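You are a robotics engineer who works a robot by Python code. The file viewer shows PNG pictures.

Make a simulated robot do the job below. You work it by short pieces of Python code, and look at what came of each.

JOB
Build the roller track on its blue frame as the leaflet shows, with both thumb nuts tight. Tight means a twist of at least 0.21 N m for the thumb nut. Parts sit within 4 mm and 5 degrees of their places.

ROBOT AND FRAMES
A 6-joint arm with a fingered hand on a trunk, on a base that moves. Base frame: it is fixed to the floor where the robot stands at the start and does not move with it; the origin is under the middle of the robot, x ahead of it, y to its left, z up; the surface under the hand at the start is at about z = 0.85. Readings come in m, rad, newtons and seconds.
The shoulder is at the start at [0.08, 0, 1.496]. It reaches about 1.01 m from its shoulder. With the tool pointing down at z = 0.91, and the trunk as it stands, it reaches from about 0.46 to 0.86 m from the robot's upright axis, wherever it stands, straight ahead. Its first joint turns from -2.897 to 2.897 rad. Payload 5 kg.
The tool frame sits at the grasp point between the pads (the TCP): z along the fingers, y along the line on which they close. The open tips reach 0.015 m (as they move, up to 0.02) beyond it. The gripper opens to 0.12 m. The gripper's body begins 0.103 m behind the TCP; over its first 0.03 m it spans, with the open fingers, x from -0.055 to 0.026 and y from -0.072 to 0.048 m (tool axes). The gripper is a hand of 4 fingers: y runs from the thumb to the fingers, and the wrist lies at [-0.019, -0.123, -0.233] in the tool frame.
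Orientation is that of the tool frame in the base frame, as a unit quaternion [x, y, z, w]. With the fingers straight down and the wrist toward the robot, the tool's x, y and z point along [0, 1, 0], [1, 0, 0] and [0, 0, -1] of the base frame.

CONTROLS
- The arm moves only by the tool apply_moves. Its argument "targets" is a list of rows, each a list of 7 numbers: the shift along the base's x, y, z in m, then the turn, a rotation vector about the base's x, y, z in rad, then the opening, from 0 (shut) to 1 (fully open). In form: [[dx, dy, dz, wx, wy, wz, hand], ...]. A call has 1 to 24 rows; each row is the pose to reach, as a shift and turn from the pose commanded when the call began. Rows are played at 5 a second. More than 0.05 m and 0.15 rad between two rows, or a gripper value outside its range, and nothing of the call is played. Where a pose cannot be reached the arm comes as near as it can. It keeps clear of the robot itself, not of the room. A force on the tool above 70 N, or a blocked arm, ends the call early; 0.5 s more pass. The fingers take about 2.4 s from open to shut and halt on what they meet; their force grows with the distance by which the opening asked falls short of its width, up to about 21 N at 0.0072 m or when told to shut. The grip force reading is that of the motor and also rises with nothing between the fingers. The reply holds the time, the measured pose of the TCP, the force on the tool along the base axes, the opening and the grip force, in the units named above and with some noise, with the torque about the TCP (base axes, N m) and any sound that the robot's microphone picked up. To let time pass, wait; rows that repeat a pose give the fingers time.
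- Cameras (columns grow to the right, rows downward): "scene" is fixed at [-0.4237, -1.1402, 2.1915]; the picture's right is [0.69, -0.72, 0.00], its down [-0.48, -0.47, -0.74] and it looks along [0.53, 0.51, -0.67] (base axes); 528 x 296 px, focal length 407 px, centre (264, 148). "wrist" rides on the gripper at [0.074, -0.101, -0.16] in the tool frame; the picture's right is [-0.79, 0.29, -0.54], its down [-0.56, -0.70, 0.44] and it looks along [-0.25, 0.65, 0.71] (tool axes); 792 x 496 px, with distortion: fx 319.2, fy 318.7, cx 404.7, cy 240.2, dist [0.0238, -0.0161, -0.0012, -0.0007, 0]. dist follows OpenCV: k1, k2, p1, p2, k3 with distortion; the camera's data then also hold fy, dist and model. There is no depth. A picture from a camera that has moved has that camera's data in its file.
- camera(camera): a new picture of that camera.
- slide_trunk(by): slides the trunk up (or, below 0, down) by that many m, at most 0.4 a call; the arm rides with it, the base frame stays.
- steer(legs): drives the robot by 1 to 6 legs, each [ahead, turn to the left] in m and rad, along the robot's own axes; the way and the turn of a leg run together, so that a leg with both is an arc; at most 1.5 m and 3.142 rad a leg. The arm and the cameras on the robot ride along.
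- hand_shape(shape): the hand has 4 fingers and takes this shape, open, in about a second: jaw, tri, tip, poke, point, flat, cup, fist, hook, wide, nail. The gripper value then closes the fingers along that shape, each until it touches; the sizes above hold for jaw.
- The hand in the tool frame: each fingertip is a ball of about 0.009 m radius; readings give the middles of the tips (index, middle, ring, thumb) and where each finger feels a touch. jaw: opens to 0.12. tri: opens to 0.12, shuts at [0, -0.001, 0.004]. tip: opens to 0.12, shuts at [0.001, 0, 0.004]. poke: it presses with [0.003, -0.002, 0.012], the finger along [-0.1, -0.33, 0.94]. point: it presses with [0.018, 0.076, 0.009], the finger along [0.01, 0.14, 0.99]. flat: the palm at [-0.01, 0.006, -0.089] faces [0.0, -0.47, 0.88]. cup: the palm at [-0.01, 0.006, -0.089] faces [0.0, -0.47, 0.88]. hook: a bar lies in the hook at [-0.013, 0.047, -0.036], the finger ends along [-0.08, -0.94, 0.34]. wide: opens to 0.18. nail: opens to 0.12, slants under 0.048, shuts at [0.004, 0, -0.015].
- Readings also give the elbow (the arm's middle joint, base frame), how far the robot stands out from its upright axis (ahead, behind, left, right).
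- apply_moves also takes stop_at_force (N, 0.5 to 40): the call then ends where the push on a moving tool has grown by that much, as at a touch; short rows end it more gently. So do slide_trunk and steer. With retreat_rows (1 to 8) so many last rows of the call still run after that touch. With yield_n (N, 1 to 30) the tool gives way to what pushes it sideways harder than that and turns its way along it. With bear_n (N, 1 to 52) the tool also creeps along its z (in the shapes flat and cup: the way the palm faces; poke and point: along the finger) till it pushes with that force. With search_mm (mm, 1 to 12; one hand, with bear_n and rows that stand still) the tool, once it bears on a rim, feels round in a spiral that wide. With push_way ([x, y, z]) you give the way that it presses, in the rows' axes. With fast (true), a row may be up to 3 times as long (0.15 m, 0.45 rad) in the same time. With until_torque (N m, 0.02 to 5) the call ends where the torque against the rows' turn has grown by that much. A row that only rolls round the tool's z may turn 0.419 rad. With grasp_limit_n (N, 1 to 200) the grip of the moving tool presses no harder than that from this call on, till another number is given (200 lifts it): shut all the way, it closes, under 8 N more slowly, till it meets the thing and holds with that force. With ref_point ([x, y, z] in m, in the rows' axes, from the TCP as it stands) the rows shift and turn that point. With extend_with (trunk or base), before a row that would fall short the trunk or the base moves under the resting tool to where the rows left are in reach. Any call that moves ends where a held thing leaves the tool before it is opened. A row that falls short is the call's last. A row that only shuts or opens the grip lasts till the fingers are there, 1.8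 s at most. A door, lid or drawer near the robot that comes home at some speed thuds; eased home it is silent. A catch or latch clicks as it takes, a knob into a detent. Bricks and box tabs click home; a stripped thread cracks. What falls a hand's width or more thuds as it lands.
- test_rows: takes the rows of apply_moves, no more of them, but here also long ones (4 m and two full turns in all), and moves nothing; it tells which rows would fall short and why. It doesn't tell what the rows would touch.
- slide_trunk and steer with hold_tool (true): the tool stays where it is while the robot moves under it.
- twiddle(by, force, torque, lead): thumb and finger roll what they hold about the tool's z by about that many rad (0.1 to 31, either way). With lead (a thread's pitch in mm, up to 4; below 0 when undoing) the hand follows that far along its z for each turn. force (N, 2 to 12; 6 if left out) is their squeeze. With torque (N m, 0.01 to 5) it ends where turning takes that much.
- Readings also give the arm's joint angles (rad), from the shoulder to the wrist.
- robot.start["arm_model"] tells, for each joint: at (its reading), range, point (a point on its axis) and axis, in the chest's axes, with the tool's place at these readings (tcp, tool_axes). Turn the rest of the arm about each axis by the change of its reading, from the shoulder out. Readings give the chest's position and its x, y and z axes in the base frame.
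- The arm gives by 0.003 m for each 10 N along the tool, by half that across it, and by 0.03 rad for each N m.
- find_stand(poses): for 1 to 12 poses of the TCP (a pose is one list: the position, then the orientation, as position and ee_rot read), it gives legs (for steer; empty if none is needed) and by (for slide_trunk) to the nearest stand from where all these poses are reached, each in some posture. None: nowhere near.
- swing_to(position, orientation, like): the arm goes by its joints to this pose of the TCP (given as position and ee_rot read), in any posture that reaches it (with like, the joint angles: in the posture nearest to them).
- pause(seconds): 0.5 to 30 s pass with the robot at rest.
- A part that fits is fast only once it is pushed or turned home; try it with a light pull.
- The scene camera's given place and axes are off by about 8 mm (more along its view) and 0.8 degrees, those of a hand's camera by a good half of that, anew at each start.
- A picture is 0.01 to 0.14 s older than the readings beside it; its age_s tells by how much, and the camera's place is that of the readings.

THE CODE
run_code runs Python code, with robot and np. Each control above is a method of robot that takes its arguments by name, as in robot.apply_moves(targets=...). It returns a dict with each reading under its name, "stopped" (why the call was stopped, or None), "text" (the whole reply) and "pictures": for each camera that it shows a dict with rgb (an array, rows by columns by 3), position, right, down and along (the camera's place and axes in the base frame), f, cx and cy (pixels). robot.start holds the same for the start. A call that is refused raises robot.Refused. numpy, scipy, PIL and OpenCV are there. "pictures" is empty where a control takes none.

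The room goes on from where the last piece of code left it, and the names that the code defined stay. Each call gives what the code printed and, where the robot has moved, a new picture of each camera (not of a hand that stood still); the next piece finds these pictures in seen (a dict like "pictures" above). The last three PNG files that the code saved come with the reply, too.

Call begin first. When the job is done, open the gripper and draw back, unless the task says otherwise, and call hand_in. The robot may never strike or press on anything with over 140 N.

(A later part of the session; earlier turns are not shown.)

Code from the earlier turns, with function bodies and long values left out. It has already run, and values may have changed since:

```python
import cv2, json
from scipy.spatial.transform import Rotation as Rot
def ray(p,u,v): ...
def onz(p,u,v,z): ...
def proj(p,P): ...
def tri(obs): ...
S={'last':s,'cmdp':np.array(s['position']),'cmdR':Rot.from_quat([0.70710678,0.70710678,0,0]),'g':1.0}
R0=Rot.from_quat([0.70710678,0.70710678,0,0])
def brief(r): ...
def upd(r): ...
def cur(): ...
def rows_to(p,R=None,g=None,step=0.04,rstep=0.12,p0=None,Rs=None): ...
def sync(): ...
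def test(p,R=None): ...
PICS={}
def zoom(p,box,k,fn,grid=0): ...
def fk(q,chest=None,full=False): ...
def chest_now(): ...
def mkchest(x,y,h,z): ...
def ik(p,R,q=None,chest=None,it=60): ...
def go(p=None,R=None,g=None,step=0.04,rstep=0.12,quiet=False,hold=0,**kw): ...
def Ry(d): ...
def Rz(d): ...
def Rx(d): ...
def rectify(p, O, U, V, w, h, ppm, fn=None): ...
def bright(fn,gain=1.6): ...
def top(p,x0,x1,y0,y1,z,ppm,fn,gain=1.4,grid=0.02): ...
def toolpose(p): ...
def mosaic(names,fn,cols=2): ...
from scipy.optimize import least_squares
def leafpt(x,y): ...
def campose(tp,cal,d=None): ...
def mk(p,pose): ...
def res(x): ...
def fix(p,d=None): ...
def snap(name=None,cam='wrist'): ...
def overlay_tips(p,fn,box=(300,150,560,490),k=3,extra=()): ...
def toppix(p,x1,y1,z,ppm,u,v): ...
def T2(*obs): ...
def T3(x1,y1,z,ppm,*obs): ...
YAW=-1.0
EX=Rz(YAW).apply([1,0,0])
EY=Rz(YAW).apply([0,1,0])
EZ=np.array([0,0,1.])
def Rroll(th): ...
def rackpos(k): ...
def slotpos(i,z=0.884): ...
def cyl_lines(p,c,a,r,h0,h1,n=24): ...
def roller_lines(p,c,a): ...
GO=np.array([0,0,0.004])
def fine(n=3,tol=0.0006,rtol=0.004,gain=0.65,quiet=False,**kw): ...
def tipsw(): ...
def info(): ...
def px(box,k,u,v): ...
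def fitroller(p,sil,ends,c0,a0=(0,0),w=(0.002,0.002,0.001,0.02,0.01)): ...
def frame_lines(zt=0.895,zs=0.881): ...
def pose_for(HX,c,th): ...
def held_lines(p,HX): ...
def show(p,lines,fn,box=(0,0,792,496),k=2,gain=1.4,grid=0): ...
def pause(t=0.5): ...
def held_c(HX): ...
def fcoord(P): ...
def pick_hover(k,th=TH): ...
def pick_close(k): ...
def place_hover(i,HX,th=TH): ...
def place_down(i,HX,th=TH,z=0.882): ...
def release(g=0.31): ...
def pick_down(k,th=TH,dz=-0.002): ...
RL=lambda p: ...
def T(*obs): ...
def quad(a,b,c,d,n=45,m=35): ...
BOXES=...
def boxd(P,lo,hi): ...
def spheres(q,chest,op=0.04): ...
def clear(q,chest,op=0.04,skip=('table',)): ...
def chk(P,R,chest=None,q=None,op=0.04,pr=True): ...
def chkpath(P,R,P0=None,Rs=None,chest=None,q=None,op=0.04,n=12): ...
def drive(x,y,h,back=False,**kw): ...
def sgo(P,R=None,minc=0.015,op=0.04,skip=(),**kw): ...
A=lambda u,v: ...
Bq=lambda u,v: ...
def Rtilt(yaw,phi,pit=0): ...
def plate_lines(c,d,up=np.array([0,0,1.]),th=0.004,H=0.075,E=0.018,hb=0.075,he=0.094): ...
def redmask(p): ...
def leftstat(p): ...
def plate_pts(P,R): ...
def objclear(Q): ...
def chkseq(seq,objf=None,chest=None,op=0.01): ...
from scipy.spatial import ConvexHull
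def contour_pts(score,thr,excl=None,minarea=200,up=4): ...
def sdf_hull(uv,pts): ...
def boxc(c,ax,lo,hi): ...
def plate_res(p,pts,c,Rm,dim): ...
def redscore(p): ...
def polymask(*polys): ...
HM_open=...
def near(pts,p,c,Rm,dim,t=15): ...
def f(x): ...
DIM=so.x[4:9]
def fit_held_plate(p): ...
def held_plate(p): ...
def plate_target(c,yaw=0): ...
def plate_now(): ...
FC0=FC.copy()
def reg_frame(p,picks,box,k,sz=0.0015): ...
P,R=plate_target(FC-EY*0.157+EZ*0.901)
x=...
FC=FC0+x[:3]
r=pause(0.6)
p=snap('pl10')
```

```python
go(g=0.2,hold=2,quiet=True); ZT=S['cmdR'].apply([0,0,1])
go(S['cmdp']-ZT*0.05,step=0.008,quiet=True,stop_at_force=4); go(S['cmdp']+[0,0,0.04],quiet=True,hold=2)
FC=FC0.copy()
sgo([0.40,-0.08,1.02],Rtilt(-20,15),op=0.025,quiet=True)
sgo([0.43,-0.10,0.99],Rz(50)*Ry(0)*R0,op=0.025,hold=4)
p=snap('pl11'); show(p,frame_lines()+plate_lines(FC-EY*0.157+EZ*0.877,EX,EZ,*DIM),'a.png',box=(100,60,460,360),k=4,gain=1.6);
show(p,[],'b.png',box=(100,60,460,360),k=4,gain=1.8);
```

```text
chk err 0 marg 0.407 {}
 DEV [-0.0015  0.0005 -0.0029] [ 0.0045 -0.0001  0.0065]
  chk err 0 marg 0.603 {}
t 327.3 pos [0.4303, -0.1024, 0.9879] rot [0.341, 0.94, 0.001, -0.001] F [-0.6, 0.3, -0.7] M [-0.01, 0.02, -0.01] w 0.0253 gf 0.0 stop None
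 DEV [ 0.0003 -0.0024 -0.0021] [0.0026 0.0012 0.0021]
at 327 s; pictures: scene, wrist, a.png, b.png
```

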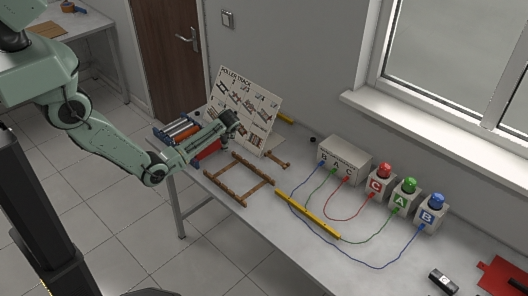

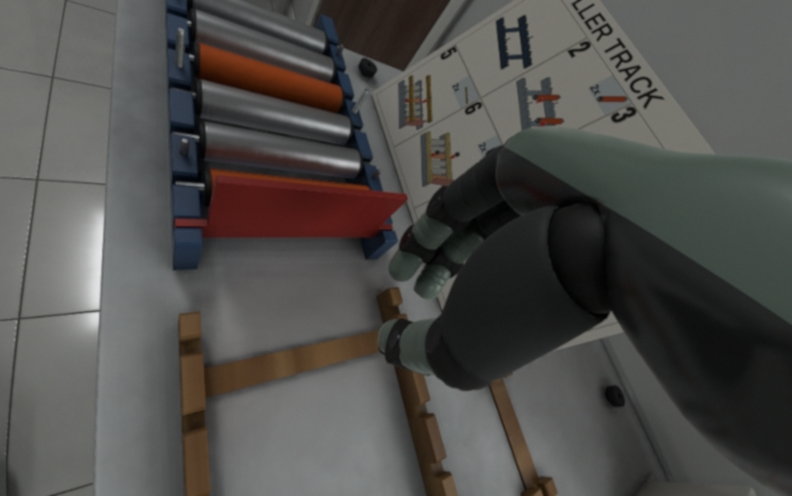

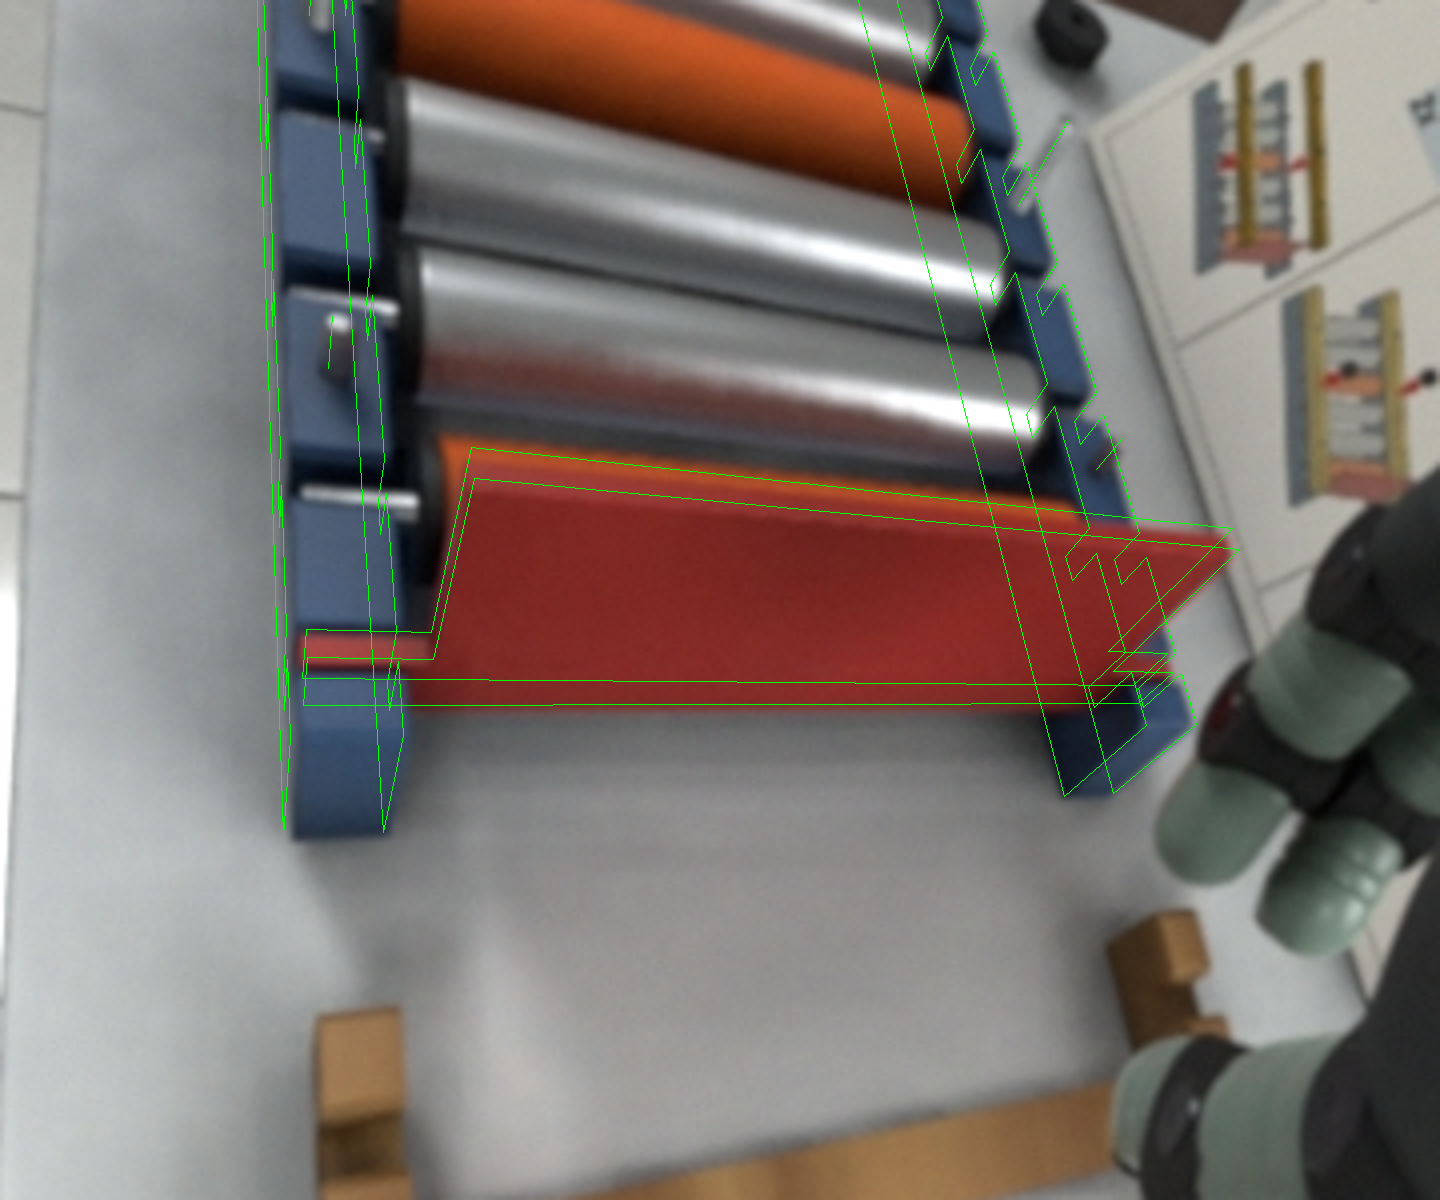

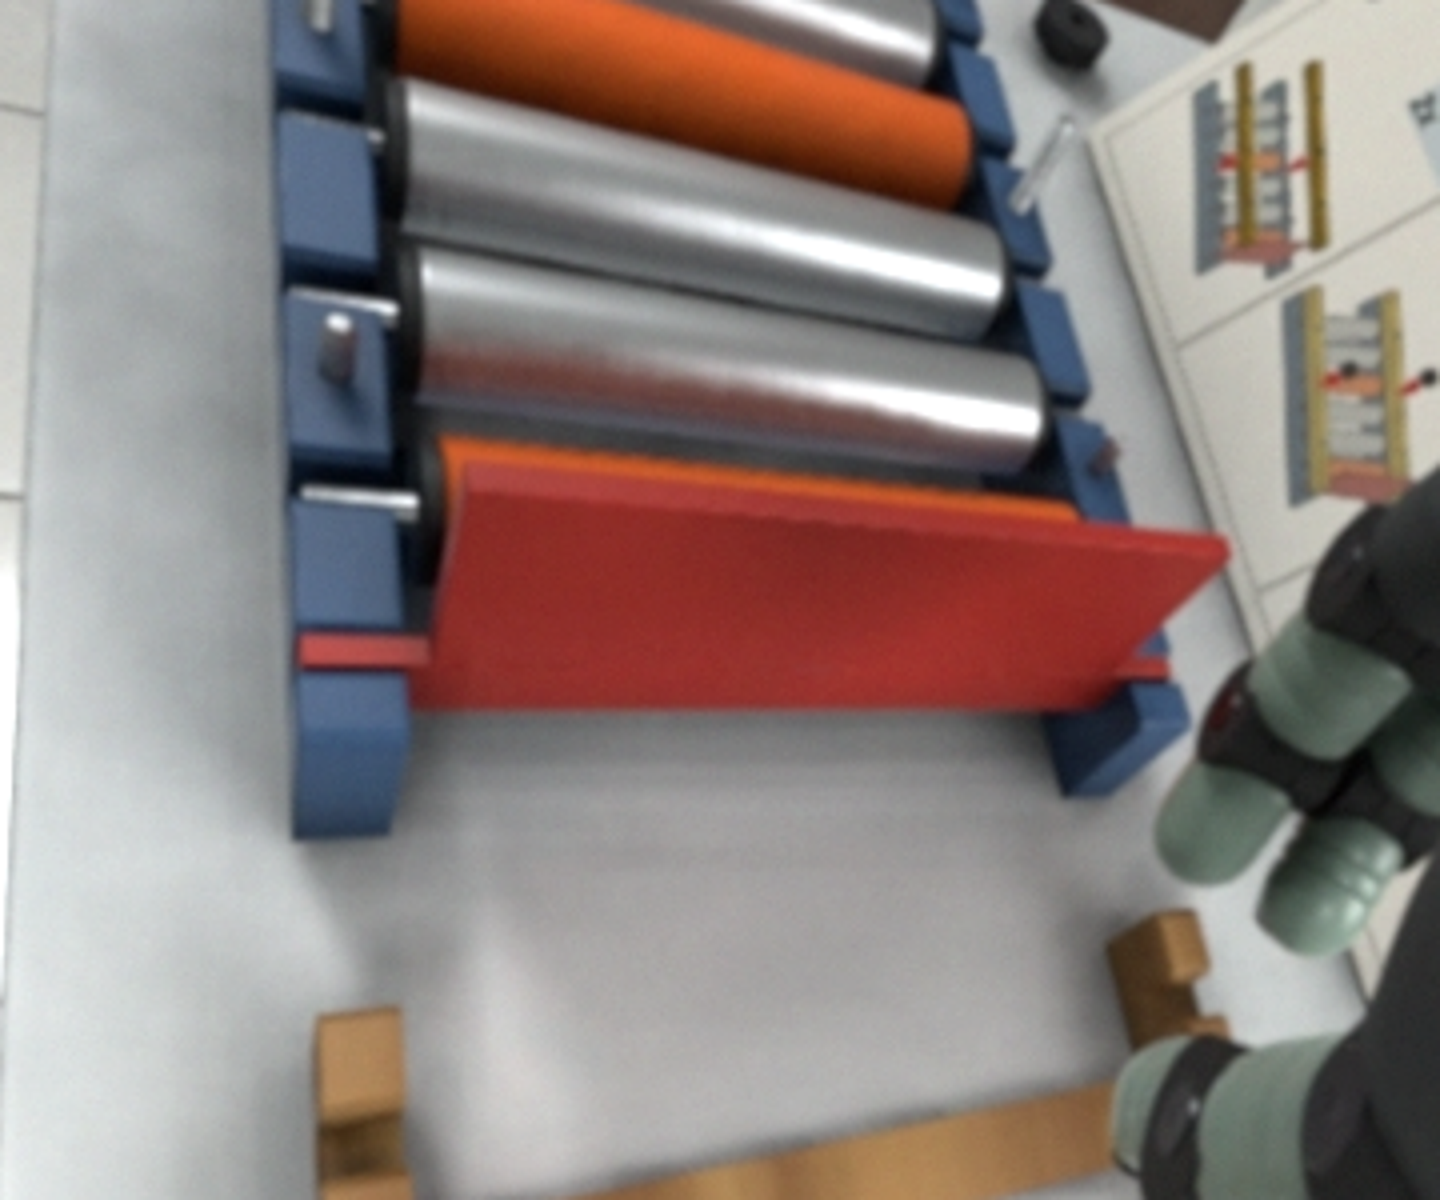

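```python
BOXES['stop']=([0.34,-0.006,0.85],[0.495,0.008,0.955])
sgo([0.42,-0.35,1.02],Rz(10)*R0,quiet=True)
r=upd(robot.slide_trunk(by=-0.06)); pause(); sync()
sgo([0.46,-0.52,1.0],Rz(0)*R0,hold=4); p=snap('b0')
sgo([0.44,-0.66,1.0],Rz(0)*Ry(5)*R0,hold=4); p=snap('b1')
top(PICS['b0'],0.38,0.58,-0.74,-0.32,0.872,3500,'a.png',grid=0.01);top(PICS['b1'],0.38,0.58,-0.74,-0.32,0.872,3500,'b.png',grid=0.01);
```

```text
chk err 0 marg 0.602 {}
 DEV [-0.0013  0.001  -0.0038] [0.0069 0.002  0.0012]
  chk err 0 marg 0.647 {}
t 333.1 pos [0.463, -0.5207, 1.0026] rot [0.708, 0.706, 0.0, 0.001] F [-0.1, 0.9, 0.7] M [-0.01, 0.03, -0.02] w 0.0253 gf 0.1 stop None
 DEV [ 0.003  -0.0007  0.0026] [-0.0014 -0.0014 -0.0028]
  chk err 0.0014 marg 0.173 {}
t 335.7 pos [0.44, -0.6581, 0.9991] rot [0.708, 0.705, -0.031, -0.027] F [-0.4, -1.1, 0.7] M [-0.01, 0.03, -0.01] w 0.0253 gf 0.1 stop None
at 336 s; pictures: scene, wrist, a.png, b.png
```

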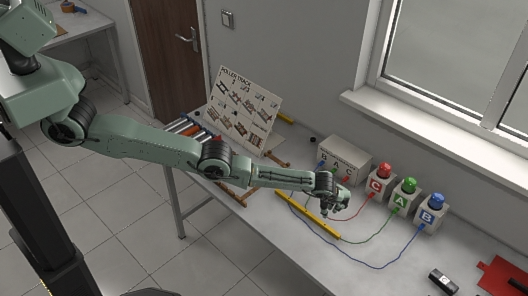

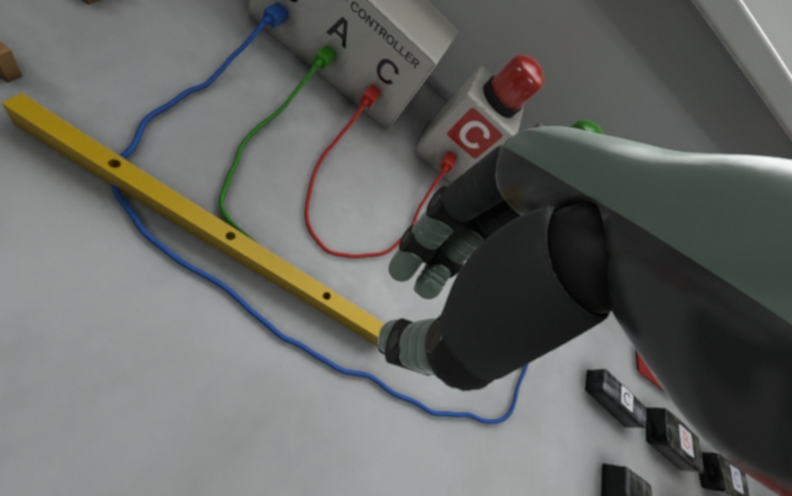

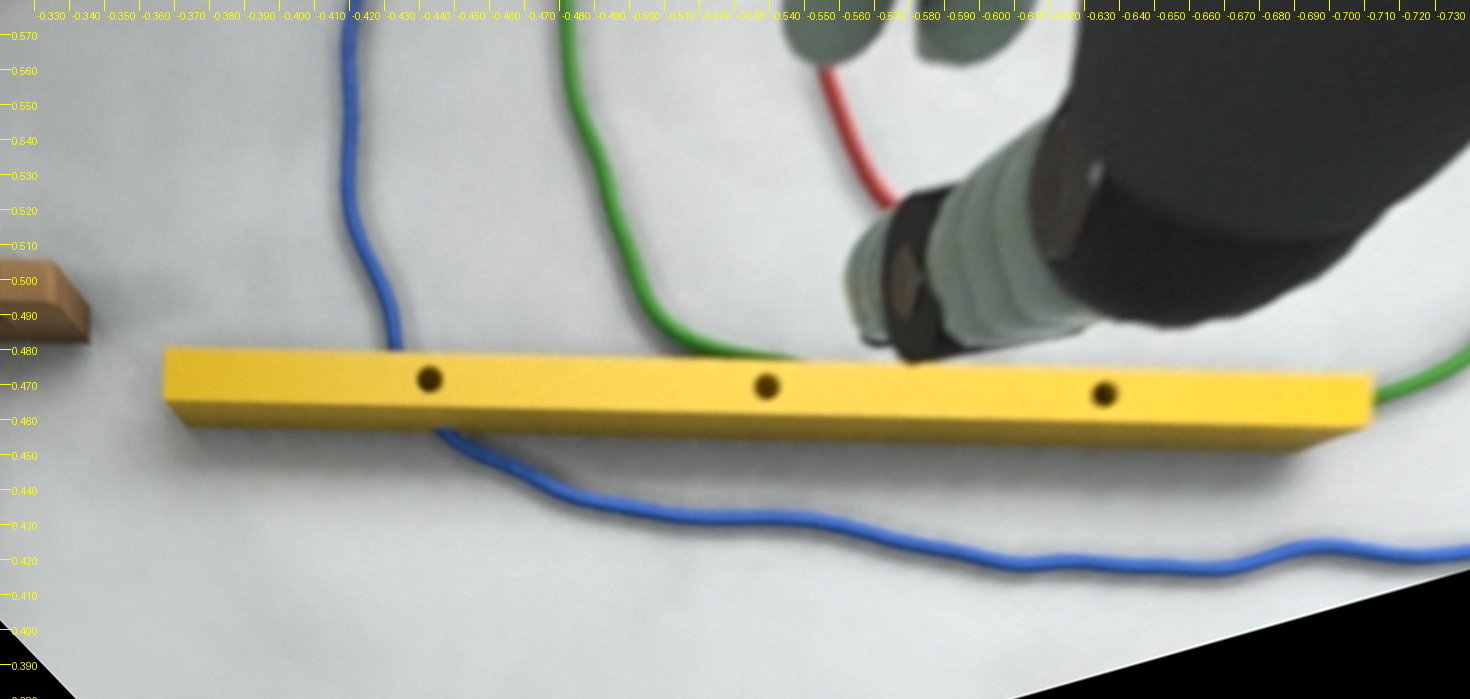

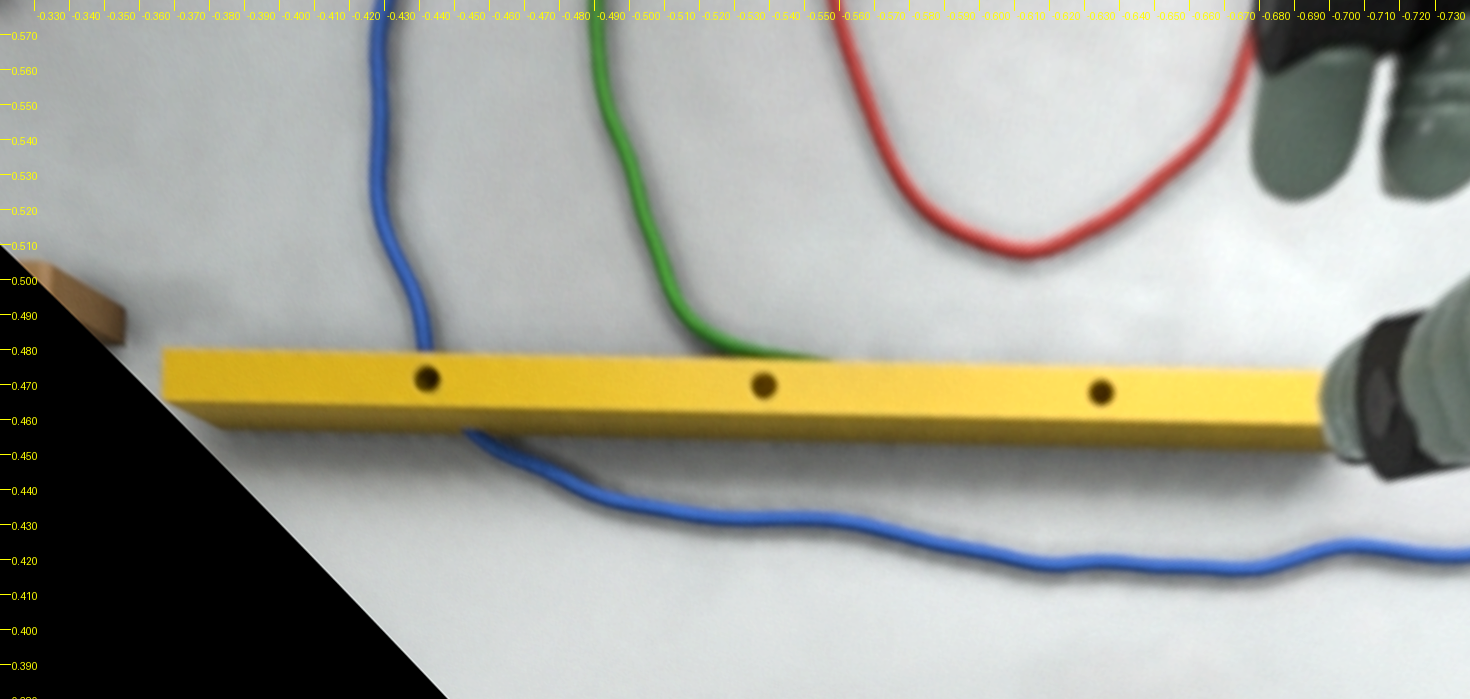

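```python
Hs=[T3(0.58,-0.32,0.872,3500,('b0',*a),('b1',*b)) for a,b in (((429,379),(427,379)),((767,386),(764,385)),((1104,394),(1101,392)))]
print(Hs)
B1C=np.mean([h[0] for h in Hs],0); dd=Hs[0][0]-Hs[2][0]; B1Y=np.degrees(np.arctan2(-dd[0],dd[1])); print(B1C,B1Y,np.linalg.norm(dd))
B1C=np.array([0.4697,-0.5388,0.872]); 
BW,BH,BL=0.015,0.022,0.1725
def bar_lines(c,d,u):
    n=np.cross(d,u);L=[]
    for a in (-BW/2,BW/2):
        for h in (0,-BH):
            P=c+n*a+u*h+np.linspace(-BL,BL,15)[:,None]*d; L+=[P[i:i+2] for i in range(14)]
    for e in (-BL,BL): L.append(np.array([c+d*e+n*a+u*h for a,h in ((-BW/2,0),(BW/2,0),(BW/2,-BH),(-BW/2,-BH),(-BW/2,0))]))
    t=np.linspace(0,2*np.pi,13)[:,None]
    for e in (-0.096,0,0.096): L.append(c+d*e+0.0035*(np.cos(t)*n+np.sin(t)*d))
    return L
Rb=Rz(B1Y)*R0; Pb=B1C-EZ*0.009-Rb.apply(GO)
chk(Pb,Rb)
sgo(Pb+EZ*0.05,Rb,g=0.27,hold=2,quiet=True); fine(2)
sgo(Pb+EZ*0.022,Rb,step=0.008,hold=2,quiet=True); fine(2)
p=snap('b2'); show(p,bar_lines(B1C,Rz(B1Y).apply([0,1,0]),EZ),'a.png',box=(100,100,560,450),k=3);
```

```text
[(array([ 0.4712, -0.4426,  0.8732]), [0.0, 0.0]), (array([ 0.4691, -0.5386,  0.8738]), [0.0001, 0.0001]), (array([ 0.467 , -0.6342,  0.874 ]), [0.0002, 0.0002])]
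[ 0.4691 -0.5385  0.8737] -1.2812568141829526 0.19165119310124126
[ 0.47  -0.539  0.867] q [ 0.66  0.81  0.    0.45  0.53 -0.79 -0.92] err 0.0 marg 0.417 {'table': (0.047, 'thumb')}
  chk err 0.0001 marg 0.324 {}
 DEV [-0.0006  0.003  -0.0014] [-0.007   0.0043  0.0012]
fine [ 0.4692 -0.5394  0.9177] err [-0.0005 -0.0006  0.0007] [ 0.0028 -0.0029 -0.0003]
  chk err 0.0001 marg 0.6 {}
fine [ 0.4694 -0.5398  0.8897] err [-0.0003 -0.001   0.0007] [ 0.0014 -0.0014 -0.0003]
at 342 s; pictures: scene, wrist, a.png
```

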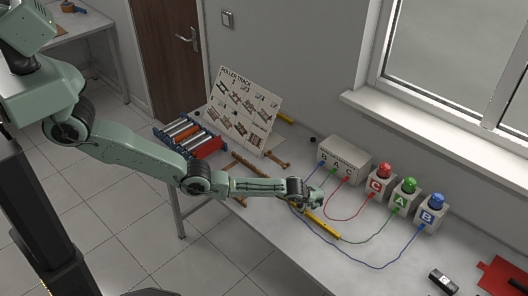

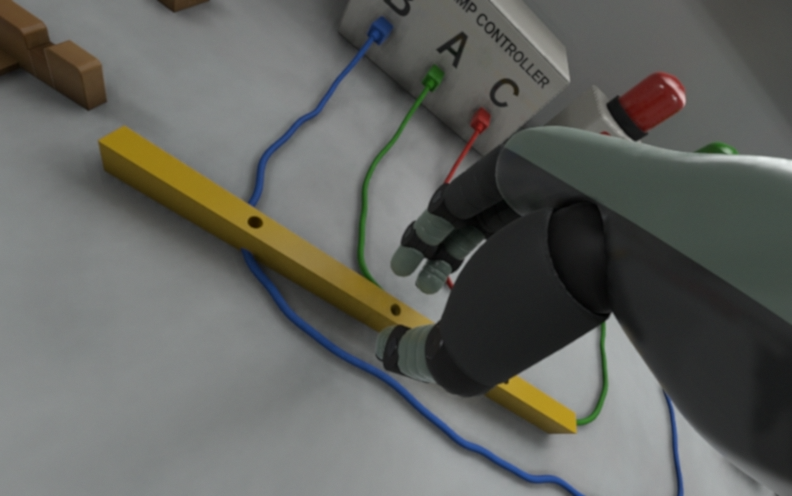

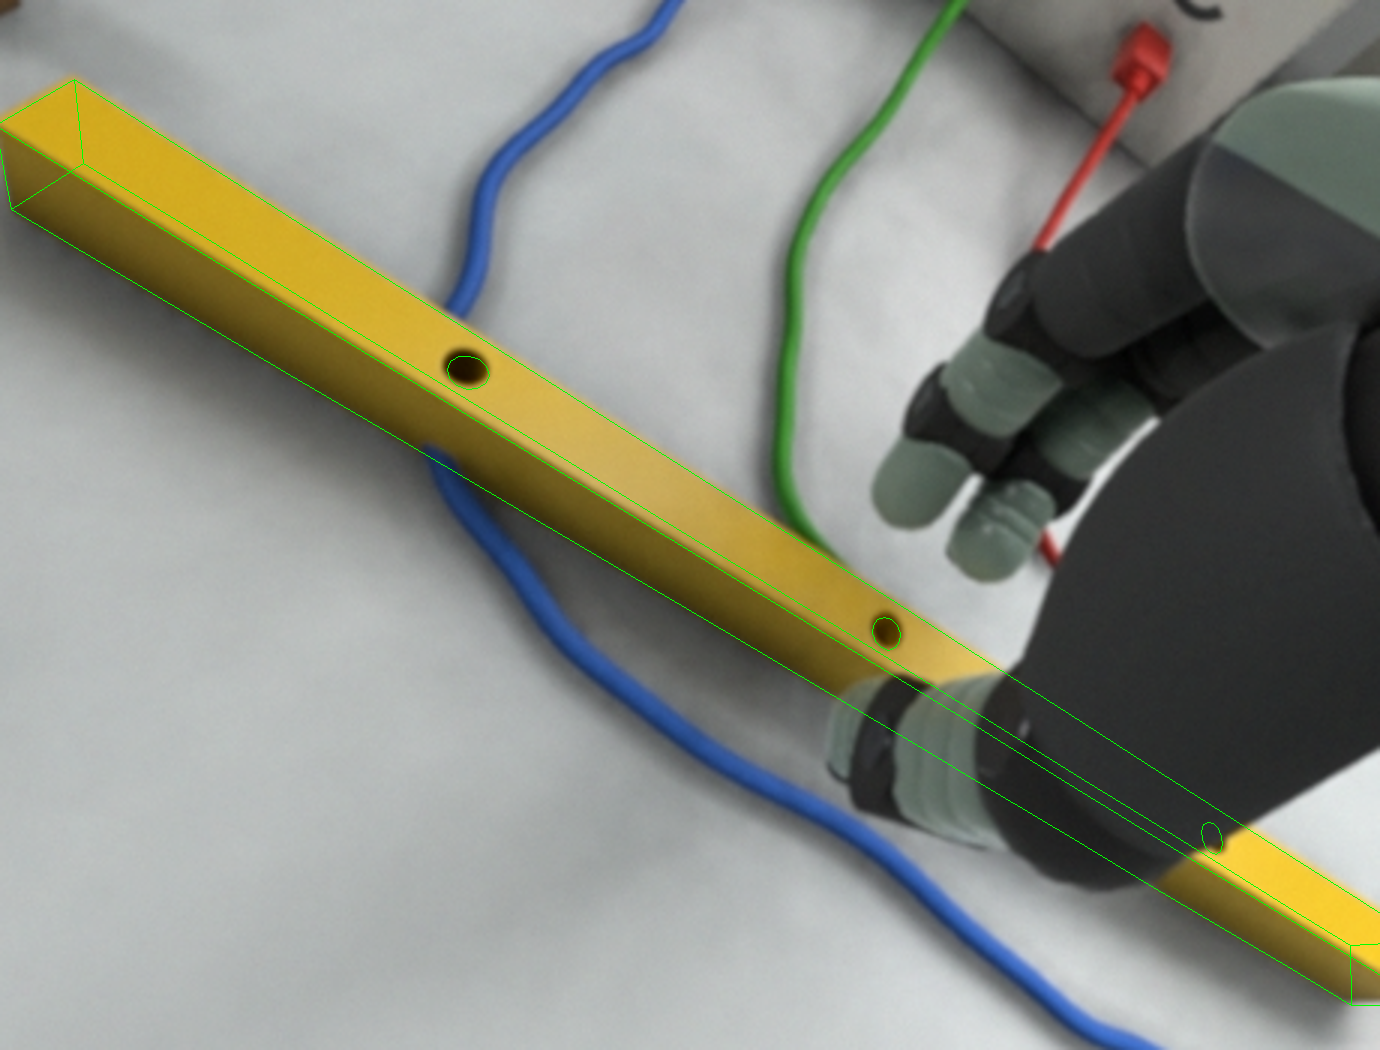

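```python
go(Pb+EZ*0.0005,Rb,step=0.004,hold=2,stop_at_force=3,quiet=True); fine(1); print(tipsw()-B1C)
go(g=0.0,hold=3,grasp_limit_n=18); print(S['last']['fingertips'])
tg,Rg=cur(); BHH=dict(c=Rg.inv().apply(B1C-tg),d=Rg.inv().apply(Rz(B1Y).apply([0,1,0])),u=Rg.inv().apply(EZ)); print(BHH)
go(S['cmdp']+EZ*0.015,step=0.003,quiet=True); go(S['cmdp']+EZ*0.05,step=0.012,hold=5); print(S['last']['mean force'])
def held_bar(p):
    t,Rt=p['tp']; return bar_lines(t+Rt.apply(BHH['c']),Rt.apply(BHH['d']),Rt.apply(BHH['u']))
p=snap('b3'); show(p,held_bar(p),'a.png',box=(60,80,620,450),k=2.7);
```

```text
fine [ 0.4681 -0.5388  0.8657] err [-0.0016  0.     -0.0018] [-0.0014  0.0043 -0.0003]
[[ 0.0243  0.011  -0.0119]
 [ 0.0236 -0.0109 -0.0109]
 [-0.0094 -0.033   0.0602]
 [-0.028   0.001  -0.0089]]
t 346.4 pos [0.4683, -0.5391, 0.8659] rot [0.715, 0.699, -0.002, 0.0] F [-0.8, 0.1, 0.3] M [-0.04, -0.01, 0.04] w 0.0091 gf 17.8 stop None
  > touch: [[0.0107, 0.006, 0.0047], [-0.011, 0.006, 0.0049], -, [-0.0009, -0.0093, 0.0028]]
[[0.011, 0.0122, 0.0046], [-0.0116, 0.0121, 0.0052], [-0.0332, -0.0061, -0.0748], [-0.0004, -0.0157, 0.003]]
{'c': array([ 0.0003,  0.0014, -0.0061]), 'd': array([ 1.    , -0.0003, -0.0029]), 'u': array([-0.0029, -0.0028, -1.    ])}
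  > touch: [[0.0113, 0.0055, 0.0052], [-0.0113, 0.006, 0.0046], -, [0.0008, -0.0096, 0.0033]]
t 350.0 pos [0.4677, -0.5399, 0.9331] rot [0.715, 0.699, 0.002, 0.0] F [0.3, -0.4, -2.0] M [0.02, 0.02, 0.06] w 0.0091 gf 18.2 stop None
  > touch: [[0.0123, 0.0064, 0.0039], [-0.0111, 0.0065, 0.0049], -, [-0.0004, -0.009, 0.0034]]
[-0.1, 0.28, -1.15]
at 350 s; pictures: scene, wrist, a.png
```

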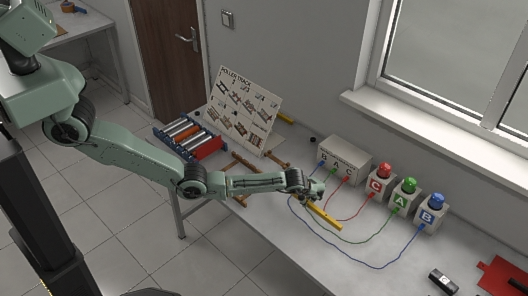

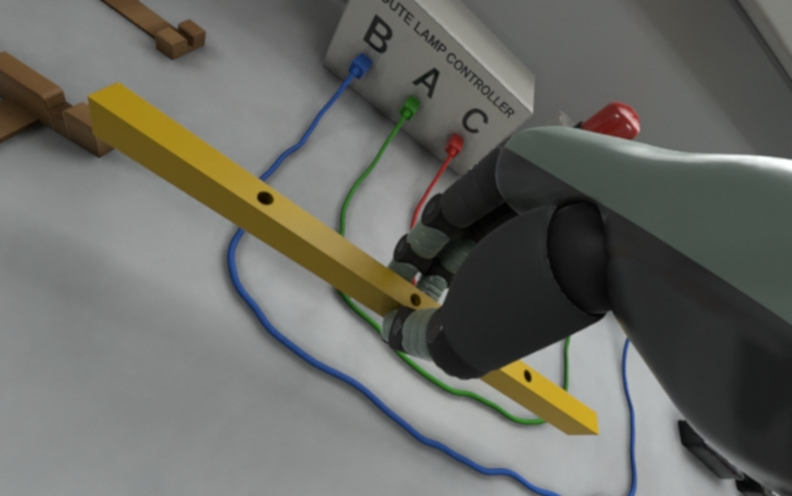

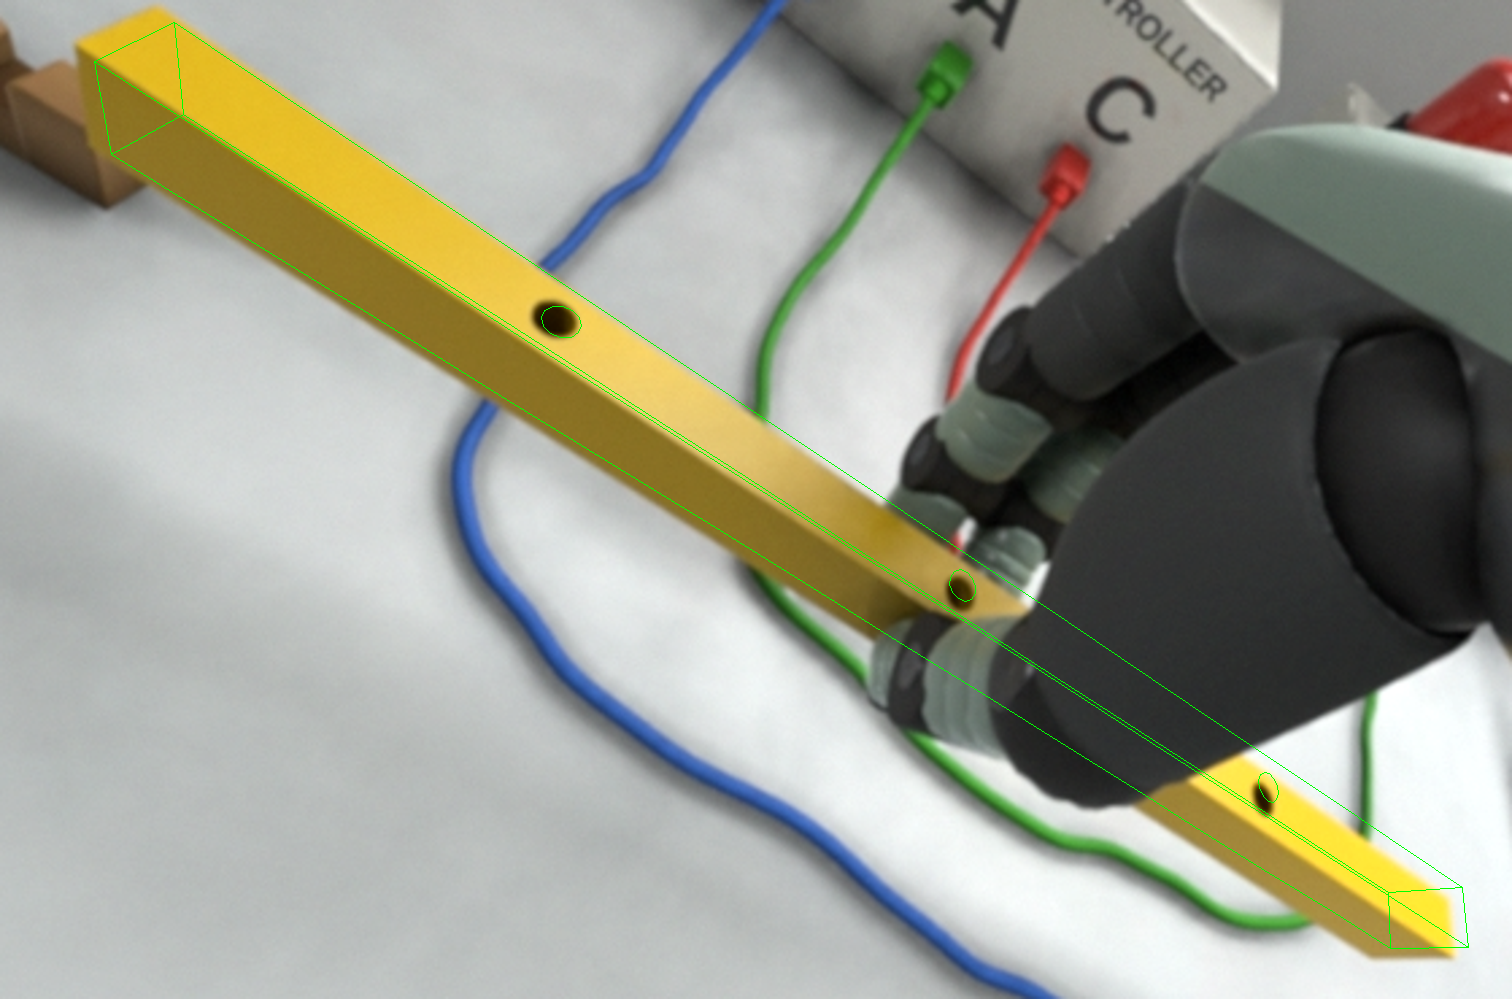

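```python
def yscore(p):
    a=p['rgb'].astype(float); return ((a[...,0]+a[...,1])/2-a[...,2])
def bar_edges(p,c,Rm,dim,excl,rng=7):
    # subpixel silhouette points by search along normals of the projected hull
    uv=proj(p,boxc(c,Rm.T,(-dim[0]/2,-dim[2],-dim[1]),(dim[0]/2,dim[2],0))); V=uv[ConvexHull(uv).vertices]; cen=V.mean(0)
    Y=cv2.GaussianBlur(yscore(p).astype('f4'),(0,0),0.6); out=[]
    from scipy.ndimage import map_coordinates as mc
    for i in range(len(V)):
        a,b=V[i],V[(i+1)%len(V)]; Ln=np.linalg.norm(b-a); n=np.array([b[1]-a[1],a[0]-b[0]])/Ln
        if n@(a-cen)<0:n=-n
        for t in np.arange(3,Ln-3,2.0 if Ln<50 else 6.0):
            q=a+(b-a)*t/Ln
            if not(8<q[0]<783 and 8<q[1]<487) or excl[int(q[1]),int(q[0])]: continue
            ss=np.arange(-rng,rng+.01,0.25); pr=mc(Y,[q[1]+ss*n[1],q[0]+ss*n[0]],order=1); g=-np.gradient(pr); j=g.argmax()
            if g[j]<1.0 or j<5 or j>len(ss)-6 or pr[min(j+10,len(ss)-1)]>22: continue
            w=np.clip(g[j-4:j+5]-0.5*g[j],0,None); out.append(q+n*(ss[j-4:j+5]@w/w.sum()))
    return np.array(out)
def hole_px(p,P,win=11):
    u,v=proj(p,P)[0]; u=int(round(u));v=int(round(v))
    if not(win<u<791-win and win<v<495-win): return None
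    a=p['rgb'][v-win:v+win+1,u-win:u+win+1,0].astype(float); lo=a[win-6:win+7,win-6:win+7].min(); hi=np.percentile(a,70)
    n,lab,st,cen=cv2.connectedComponentsWithStats((a<lo+(hi-lo)*0.42).astype('u1'))
    ok=[i for i in range(1,n) if st[i,4]>5 and st[i,0]>0 and st[i,1]>0 and st[i,0]+st[i,2]<2*win+1 and st[i,1]+st[i,3]<2*win+1]
    if not ok: return None
    i=min(ok,key=lambda i:np.linalg.norm(cen[i]-win)); return cen[i]+[u-win,v-win]
def undist(p,uv):
    K=np.array([[p['f'],0,p['cx']],[0,p['fy'],p['cy']],[0,0,1.]]); return cv2.undistortPoints(np.array(uv,float)[None],K,np.array(p['dist']))[:,0].reshape(-1,2)*319
def pin(p,P):
    P=np.atleast_2d(P)-p['position']; return np.stack([P@p['right'],P@p['down']],1)/(P@p['along'])[:,None]*319
def bar_res(p,obs,c,Rm,dim):
    e,hs=obs; r=sdf_hull(pin(p,boxc(c,Rm.T,(-dim[0]/2,-dim[2],-dim[1]),(dim[0]/2,dim[2],0))),e)/0.4/np.sqrt(max(1,len(e)/30))
    return np.r_[r,np.ravel([(proj(p,c+Rm[:,1]*h)[0]-uv)/0.5 for h,uv in hs])]
def bar_obs(p,c,Rm,dim,excl,rng=7):
    hs=[(h,hole_px(p,c+Rm[:,1]*h)) for h in (-0.096,0,0.096)]
    return undist(p,bar_edges(p,c,Rm,dim,excl,rng)),[(h,uv) for h,uv in hs if uv is not None]
HM_bar=cv2.dilate(polymask([(380,335),(388,308),(436,306),(425,290),(386,270),(397,235),(440,185),(520,115),(792,140),(792,496),(700,470),(600,318),(490,372),(465,380),(420,365)]),np.ones((7,7),'u1'))
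BD=np.array([0.015,0.023,0.1725])
def fit_held_bar(p,freedim=False,excl=None):
    t,Rt=p['tp']; c=t+Rt.apply(BHH['c']); d=Rt.apply(BHH['d']);u=Rt.apply(BHH['u']); Rm=np.array([np.cross(d,u),d,u]).T; dim=BD.copy()
    for it in range(2):
        obs=bar_obs(p,c,Rm,dim,HM_bar if excl is None else excl,9 if it==0 else 4)
        def f(x): return np.r_[bar_res(p,obs,c+x[:3],Rot.from_rotvec(x[3:6]).as_matrix()@Rm,dim+x[6:]),x[3:6]/0.1,x[6:]/(0.002 if freedim else 1e-5)]
        so=least_squares(f,np.zeros(9),x_scale=[1e-3]*3+[1e-2]*3+[1e-3]*3,loss='soft_l1'); x=so.x
        c=c+x[:3];Rm=Rot.from_rotvec(x[3:6]).as_matrix()@Rm;dim=dim+x[6:]
    BHH.update(c=Rt.inv().apply(c-t),d=Rt.inv().apply(Rm[:,1]),u=Rt.inv().apply(Rm[:,2]))
    print('bar',BHH,'n',len(obs[0]),len(obs[1]),'rms',round(np.std(so.fun),2),'sd',np.sqrt(np.diag(np.linalg.inv(so.jac.T@so.jac)))[:6],dim); return dim
data=[(PICS[n],bar_obs(PICS[n],B1C,Rz(B1Y).as_matrix(),BD,HM_open)) for n in ('b0','b1','b2')]
def f(x): return np.concatenate([bar_res(p,o,x[:3]+x[7+3*i:10+3*i],Rz(x[3]).as_matrix(),x[4:7]) for i,(p,o) in enumerate(data)]+[x[7:]/0.001])
so=least_squares(f,np.r_[B1C,B1Y,BD,np.zeros(9)],x_scale=np.r_[[1e-3]*3,0.3,[1e-3]*12],loss='soft_l1'); print(so.x,np.std(so.fun))
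BD=so.x[4:7]; BW,BH,BL=BD
fit_held_bar(PICS['b3']); show(PICS['b3'],held_bar(PICS['b3']),'a.png',box=(60,80,620,450),k=2.7);
```

```text
[ 0.4694 -0.5384  0.8733 -1.1827  0.0144  0.0237  0.1713 -0.0002 -0.0002  0.0001  0.     -0.0001 -0.0004  0.0002  0.0004  0.0004] 0.6174915033252331
bar {'c': array([ 0.0009, -0.0017, -0.0076]), 'd': array([ 0.9996,  0.0001, -0.0291]), 'u': array([-0.0291,  0.0155, -0.9995])} n 171 3 rms 0.32 sd [0.0001 0.0002 0.0001 0.0014 0.0068 0.001 ] [0.0144 0.0237 0.1713]
at 350 s; pictures: a.png
```

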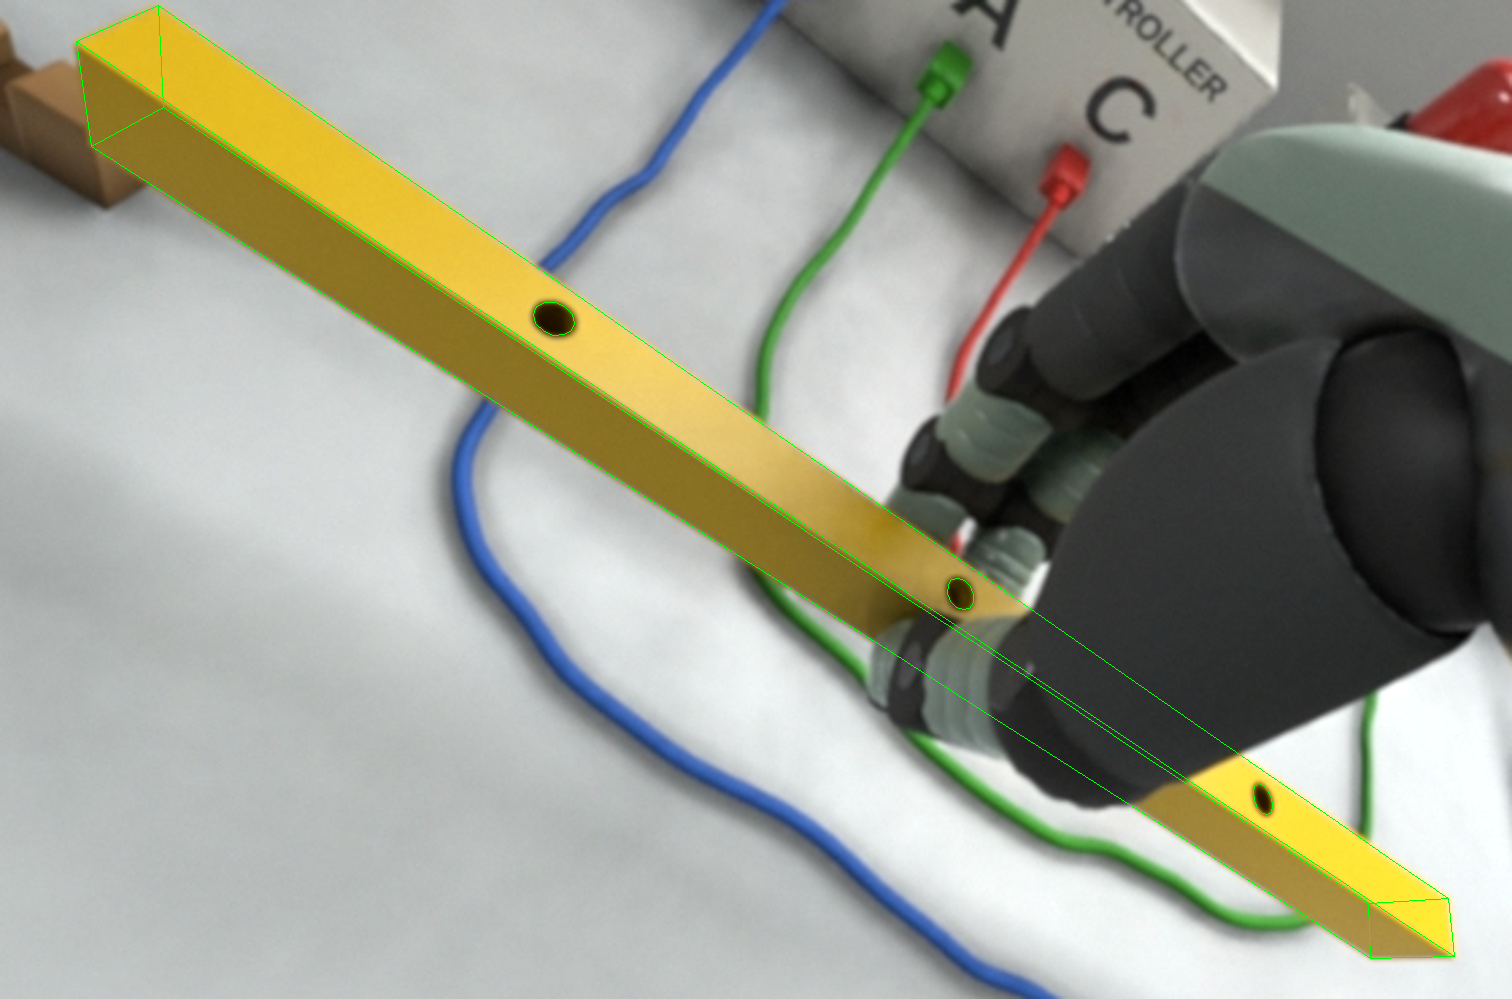

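```python
def bar_target(cb,yaw=0):  # cb: bottom centre
    d=Rz(yaw).apply(EY); W=np.array([np.cross(d,EZ),d,EZ]).T; Hm=np.array([np.cross(BHH['d'],BHH['u']),BHH['d'],BHH['u']]).T
    R=Rot.from_matrix(W@Hm.T); return cb+EZ*BH-R.apply(BHH['c']),R
def bar_now(tp=None):
    t,R=cur() if tp is None else tp; c=t+R.apply(BHH['c']); d=R.apply(BHH['d']); u=R.apply(BHH['u'])
    o=fcoord(np.array([c-u*BH+d*h for h in (0.096,0,-0.096)])); print('bar bottom holes',o.tolist().__repr__() if 0 else np.round(o,4).tolist(),'lean',round(u@EX,3)); return o
FAR=lambda z: FC+EX*0.087+EZ*z
NEAR=lambda z: FC-EX*0.087+EZ*z
sgo([0.47,-0.50,1.0],step=0.02,op=0.015,quiet=True)
P,R=bar_target(FAR(0.985)); sgo([0.48,-0.1,P[2]],R,step=0.03,op=0.015,quiet=True); sgo(P,R,step=0.025,op=0.015,quiet=True,hold=2); fine(2)
p=snap('b4'); fit_held_bar(p)
P,R=bar_target(FAR(0.942)); go(P,R,step=0.008,quiet=True,hold=2,stop_at_force=3); fine(2)
p=snap('b5'); fit_held_bar(p); bar_now(p['tp'])
show(p,held_bar(p)+frame_lines(),'a.png',box=(60,80,620,496),k=2.7);
```

```text
chk err 0.0001 marg 0.732 {}
  > touch: [[0.012, 0.006, 0.0037], [-0.0113, 0.0066, 0.0044], -, [-0.0002, -0.0099, 0.0025]]
  chk err 0 marg 0.668 {}
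  > touch: [[0.0123, 0.0063, 0.0055], [-0.0093, 0.0051, 0.0046], -, [0.0013, -0.0092, 0.0034]]
  chk err 0 marg 0.676 {'stop': (0.03, 'ttip')}
  > touch: [[0.0112, 0.0059, 0.0052], [-0.0103, 0.0054, 0.0031], -, [-0.0002, -0.009, 0.0031]]
fine [0.5099 0.1536 1.0008] err [-0.     -0.001  -0.0003] [-0.0019 -0.0016  0.0006]
bar {'c': array([ 0.0015, -0.0018, -0.008 ]), 'd': array([0.9987, 0.0502, 0.0124]), 'u': array([ 0.0112,  0.0234, -0.9997])} n 175 3 rms 0.35 sd [0.0001 0.0002 0.0002 0.0017 0.0073 0.0013] [0.0144 0.0237 0.1713]
  > touch: [[0.0116, 0.0055, 0.0051], [-0.0112, 0.005, 0.0042], -, [0.0005, -0.0088, 0.0026]]
fine [0.5099 0.1562 0.9578] err [-0.0002  0.0017  0.0001] [-0.0046  0.0019  0.0038]
bar {'c': array([ 0.0008, -0.0018, -0.0077]), 'd': array([0.9997, 0.024 , 0.0041]), 'u': array([ 0.0037,  0.0184, -0.9998])} n 193 3 rms 0.28 sd [0.0001 0.0002 0.0001 0.0015 0.007  0.001 ] [0.0144 0.0237 0.1713]
bar bottom holes [[0.0845, 0.0967, 0.9414], [0.0872, 0.0007, 0.941], [0.0899, -0.0952, 0.9406]] lean -0.002
at 363 s; pictures: scene, wrist, a.png
```

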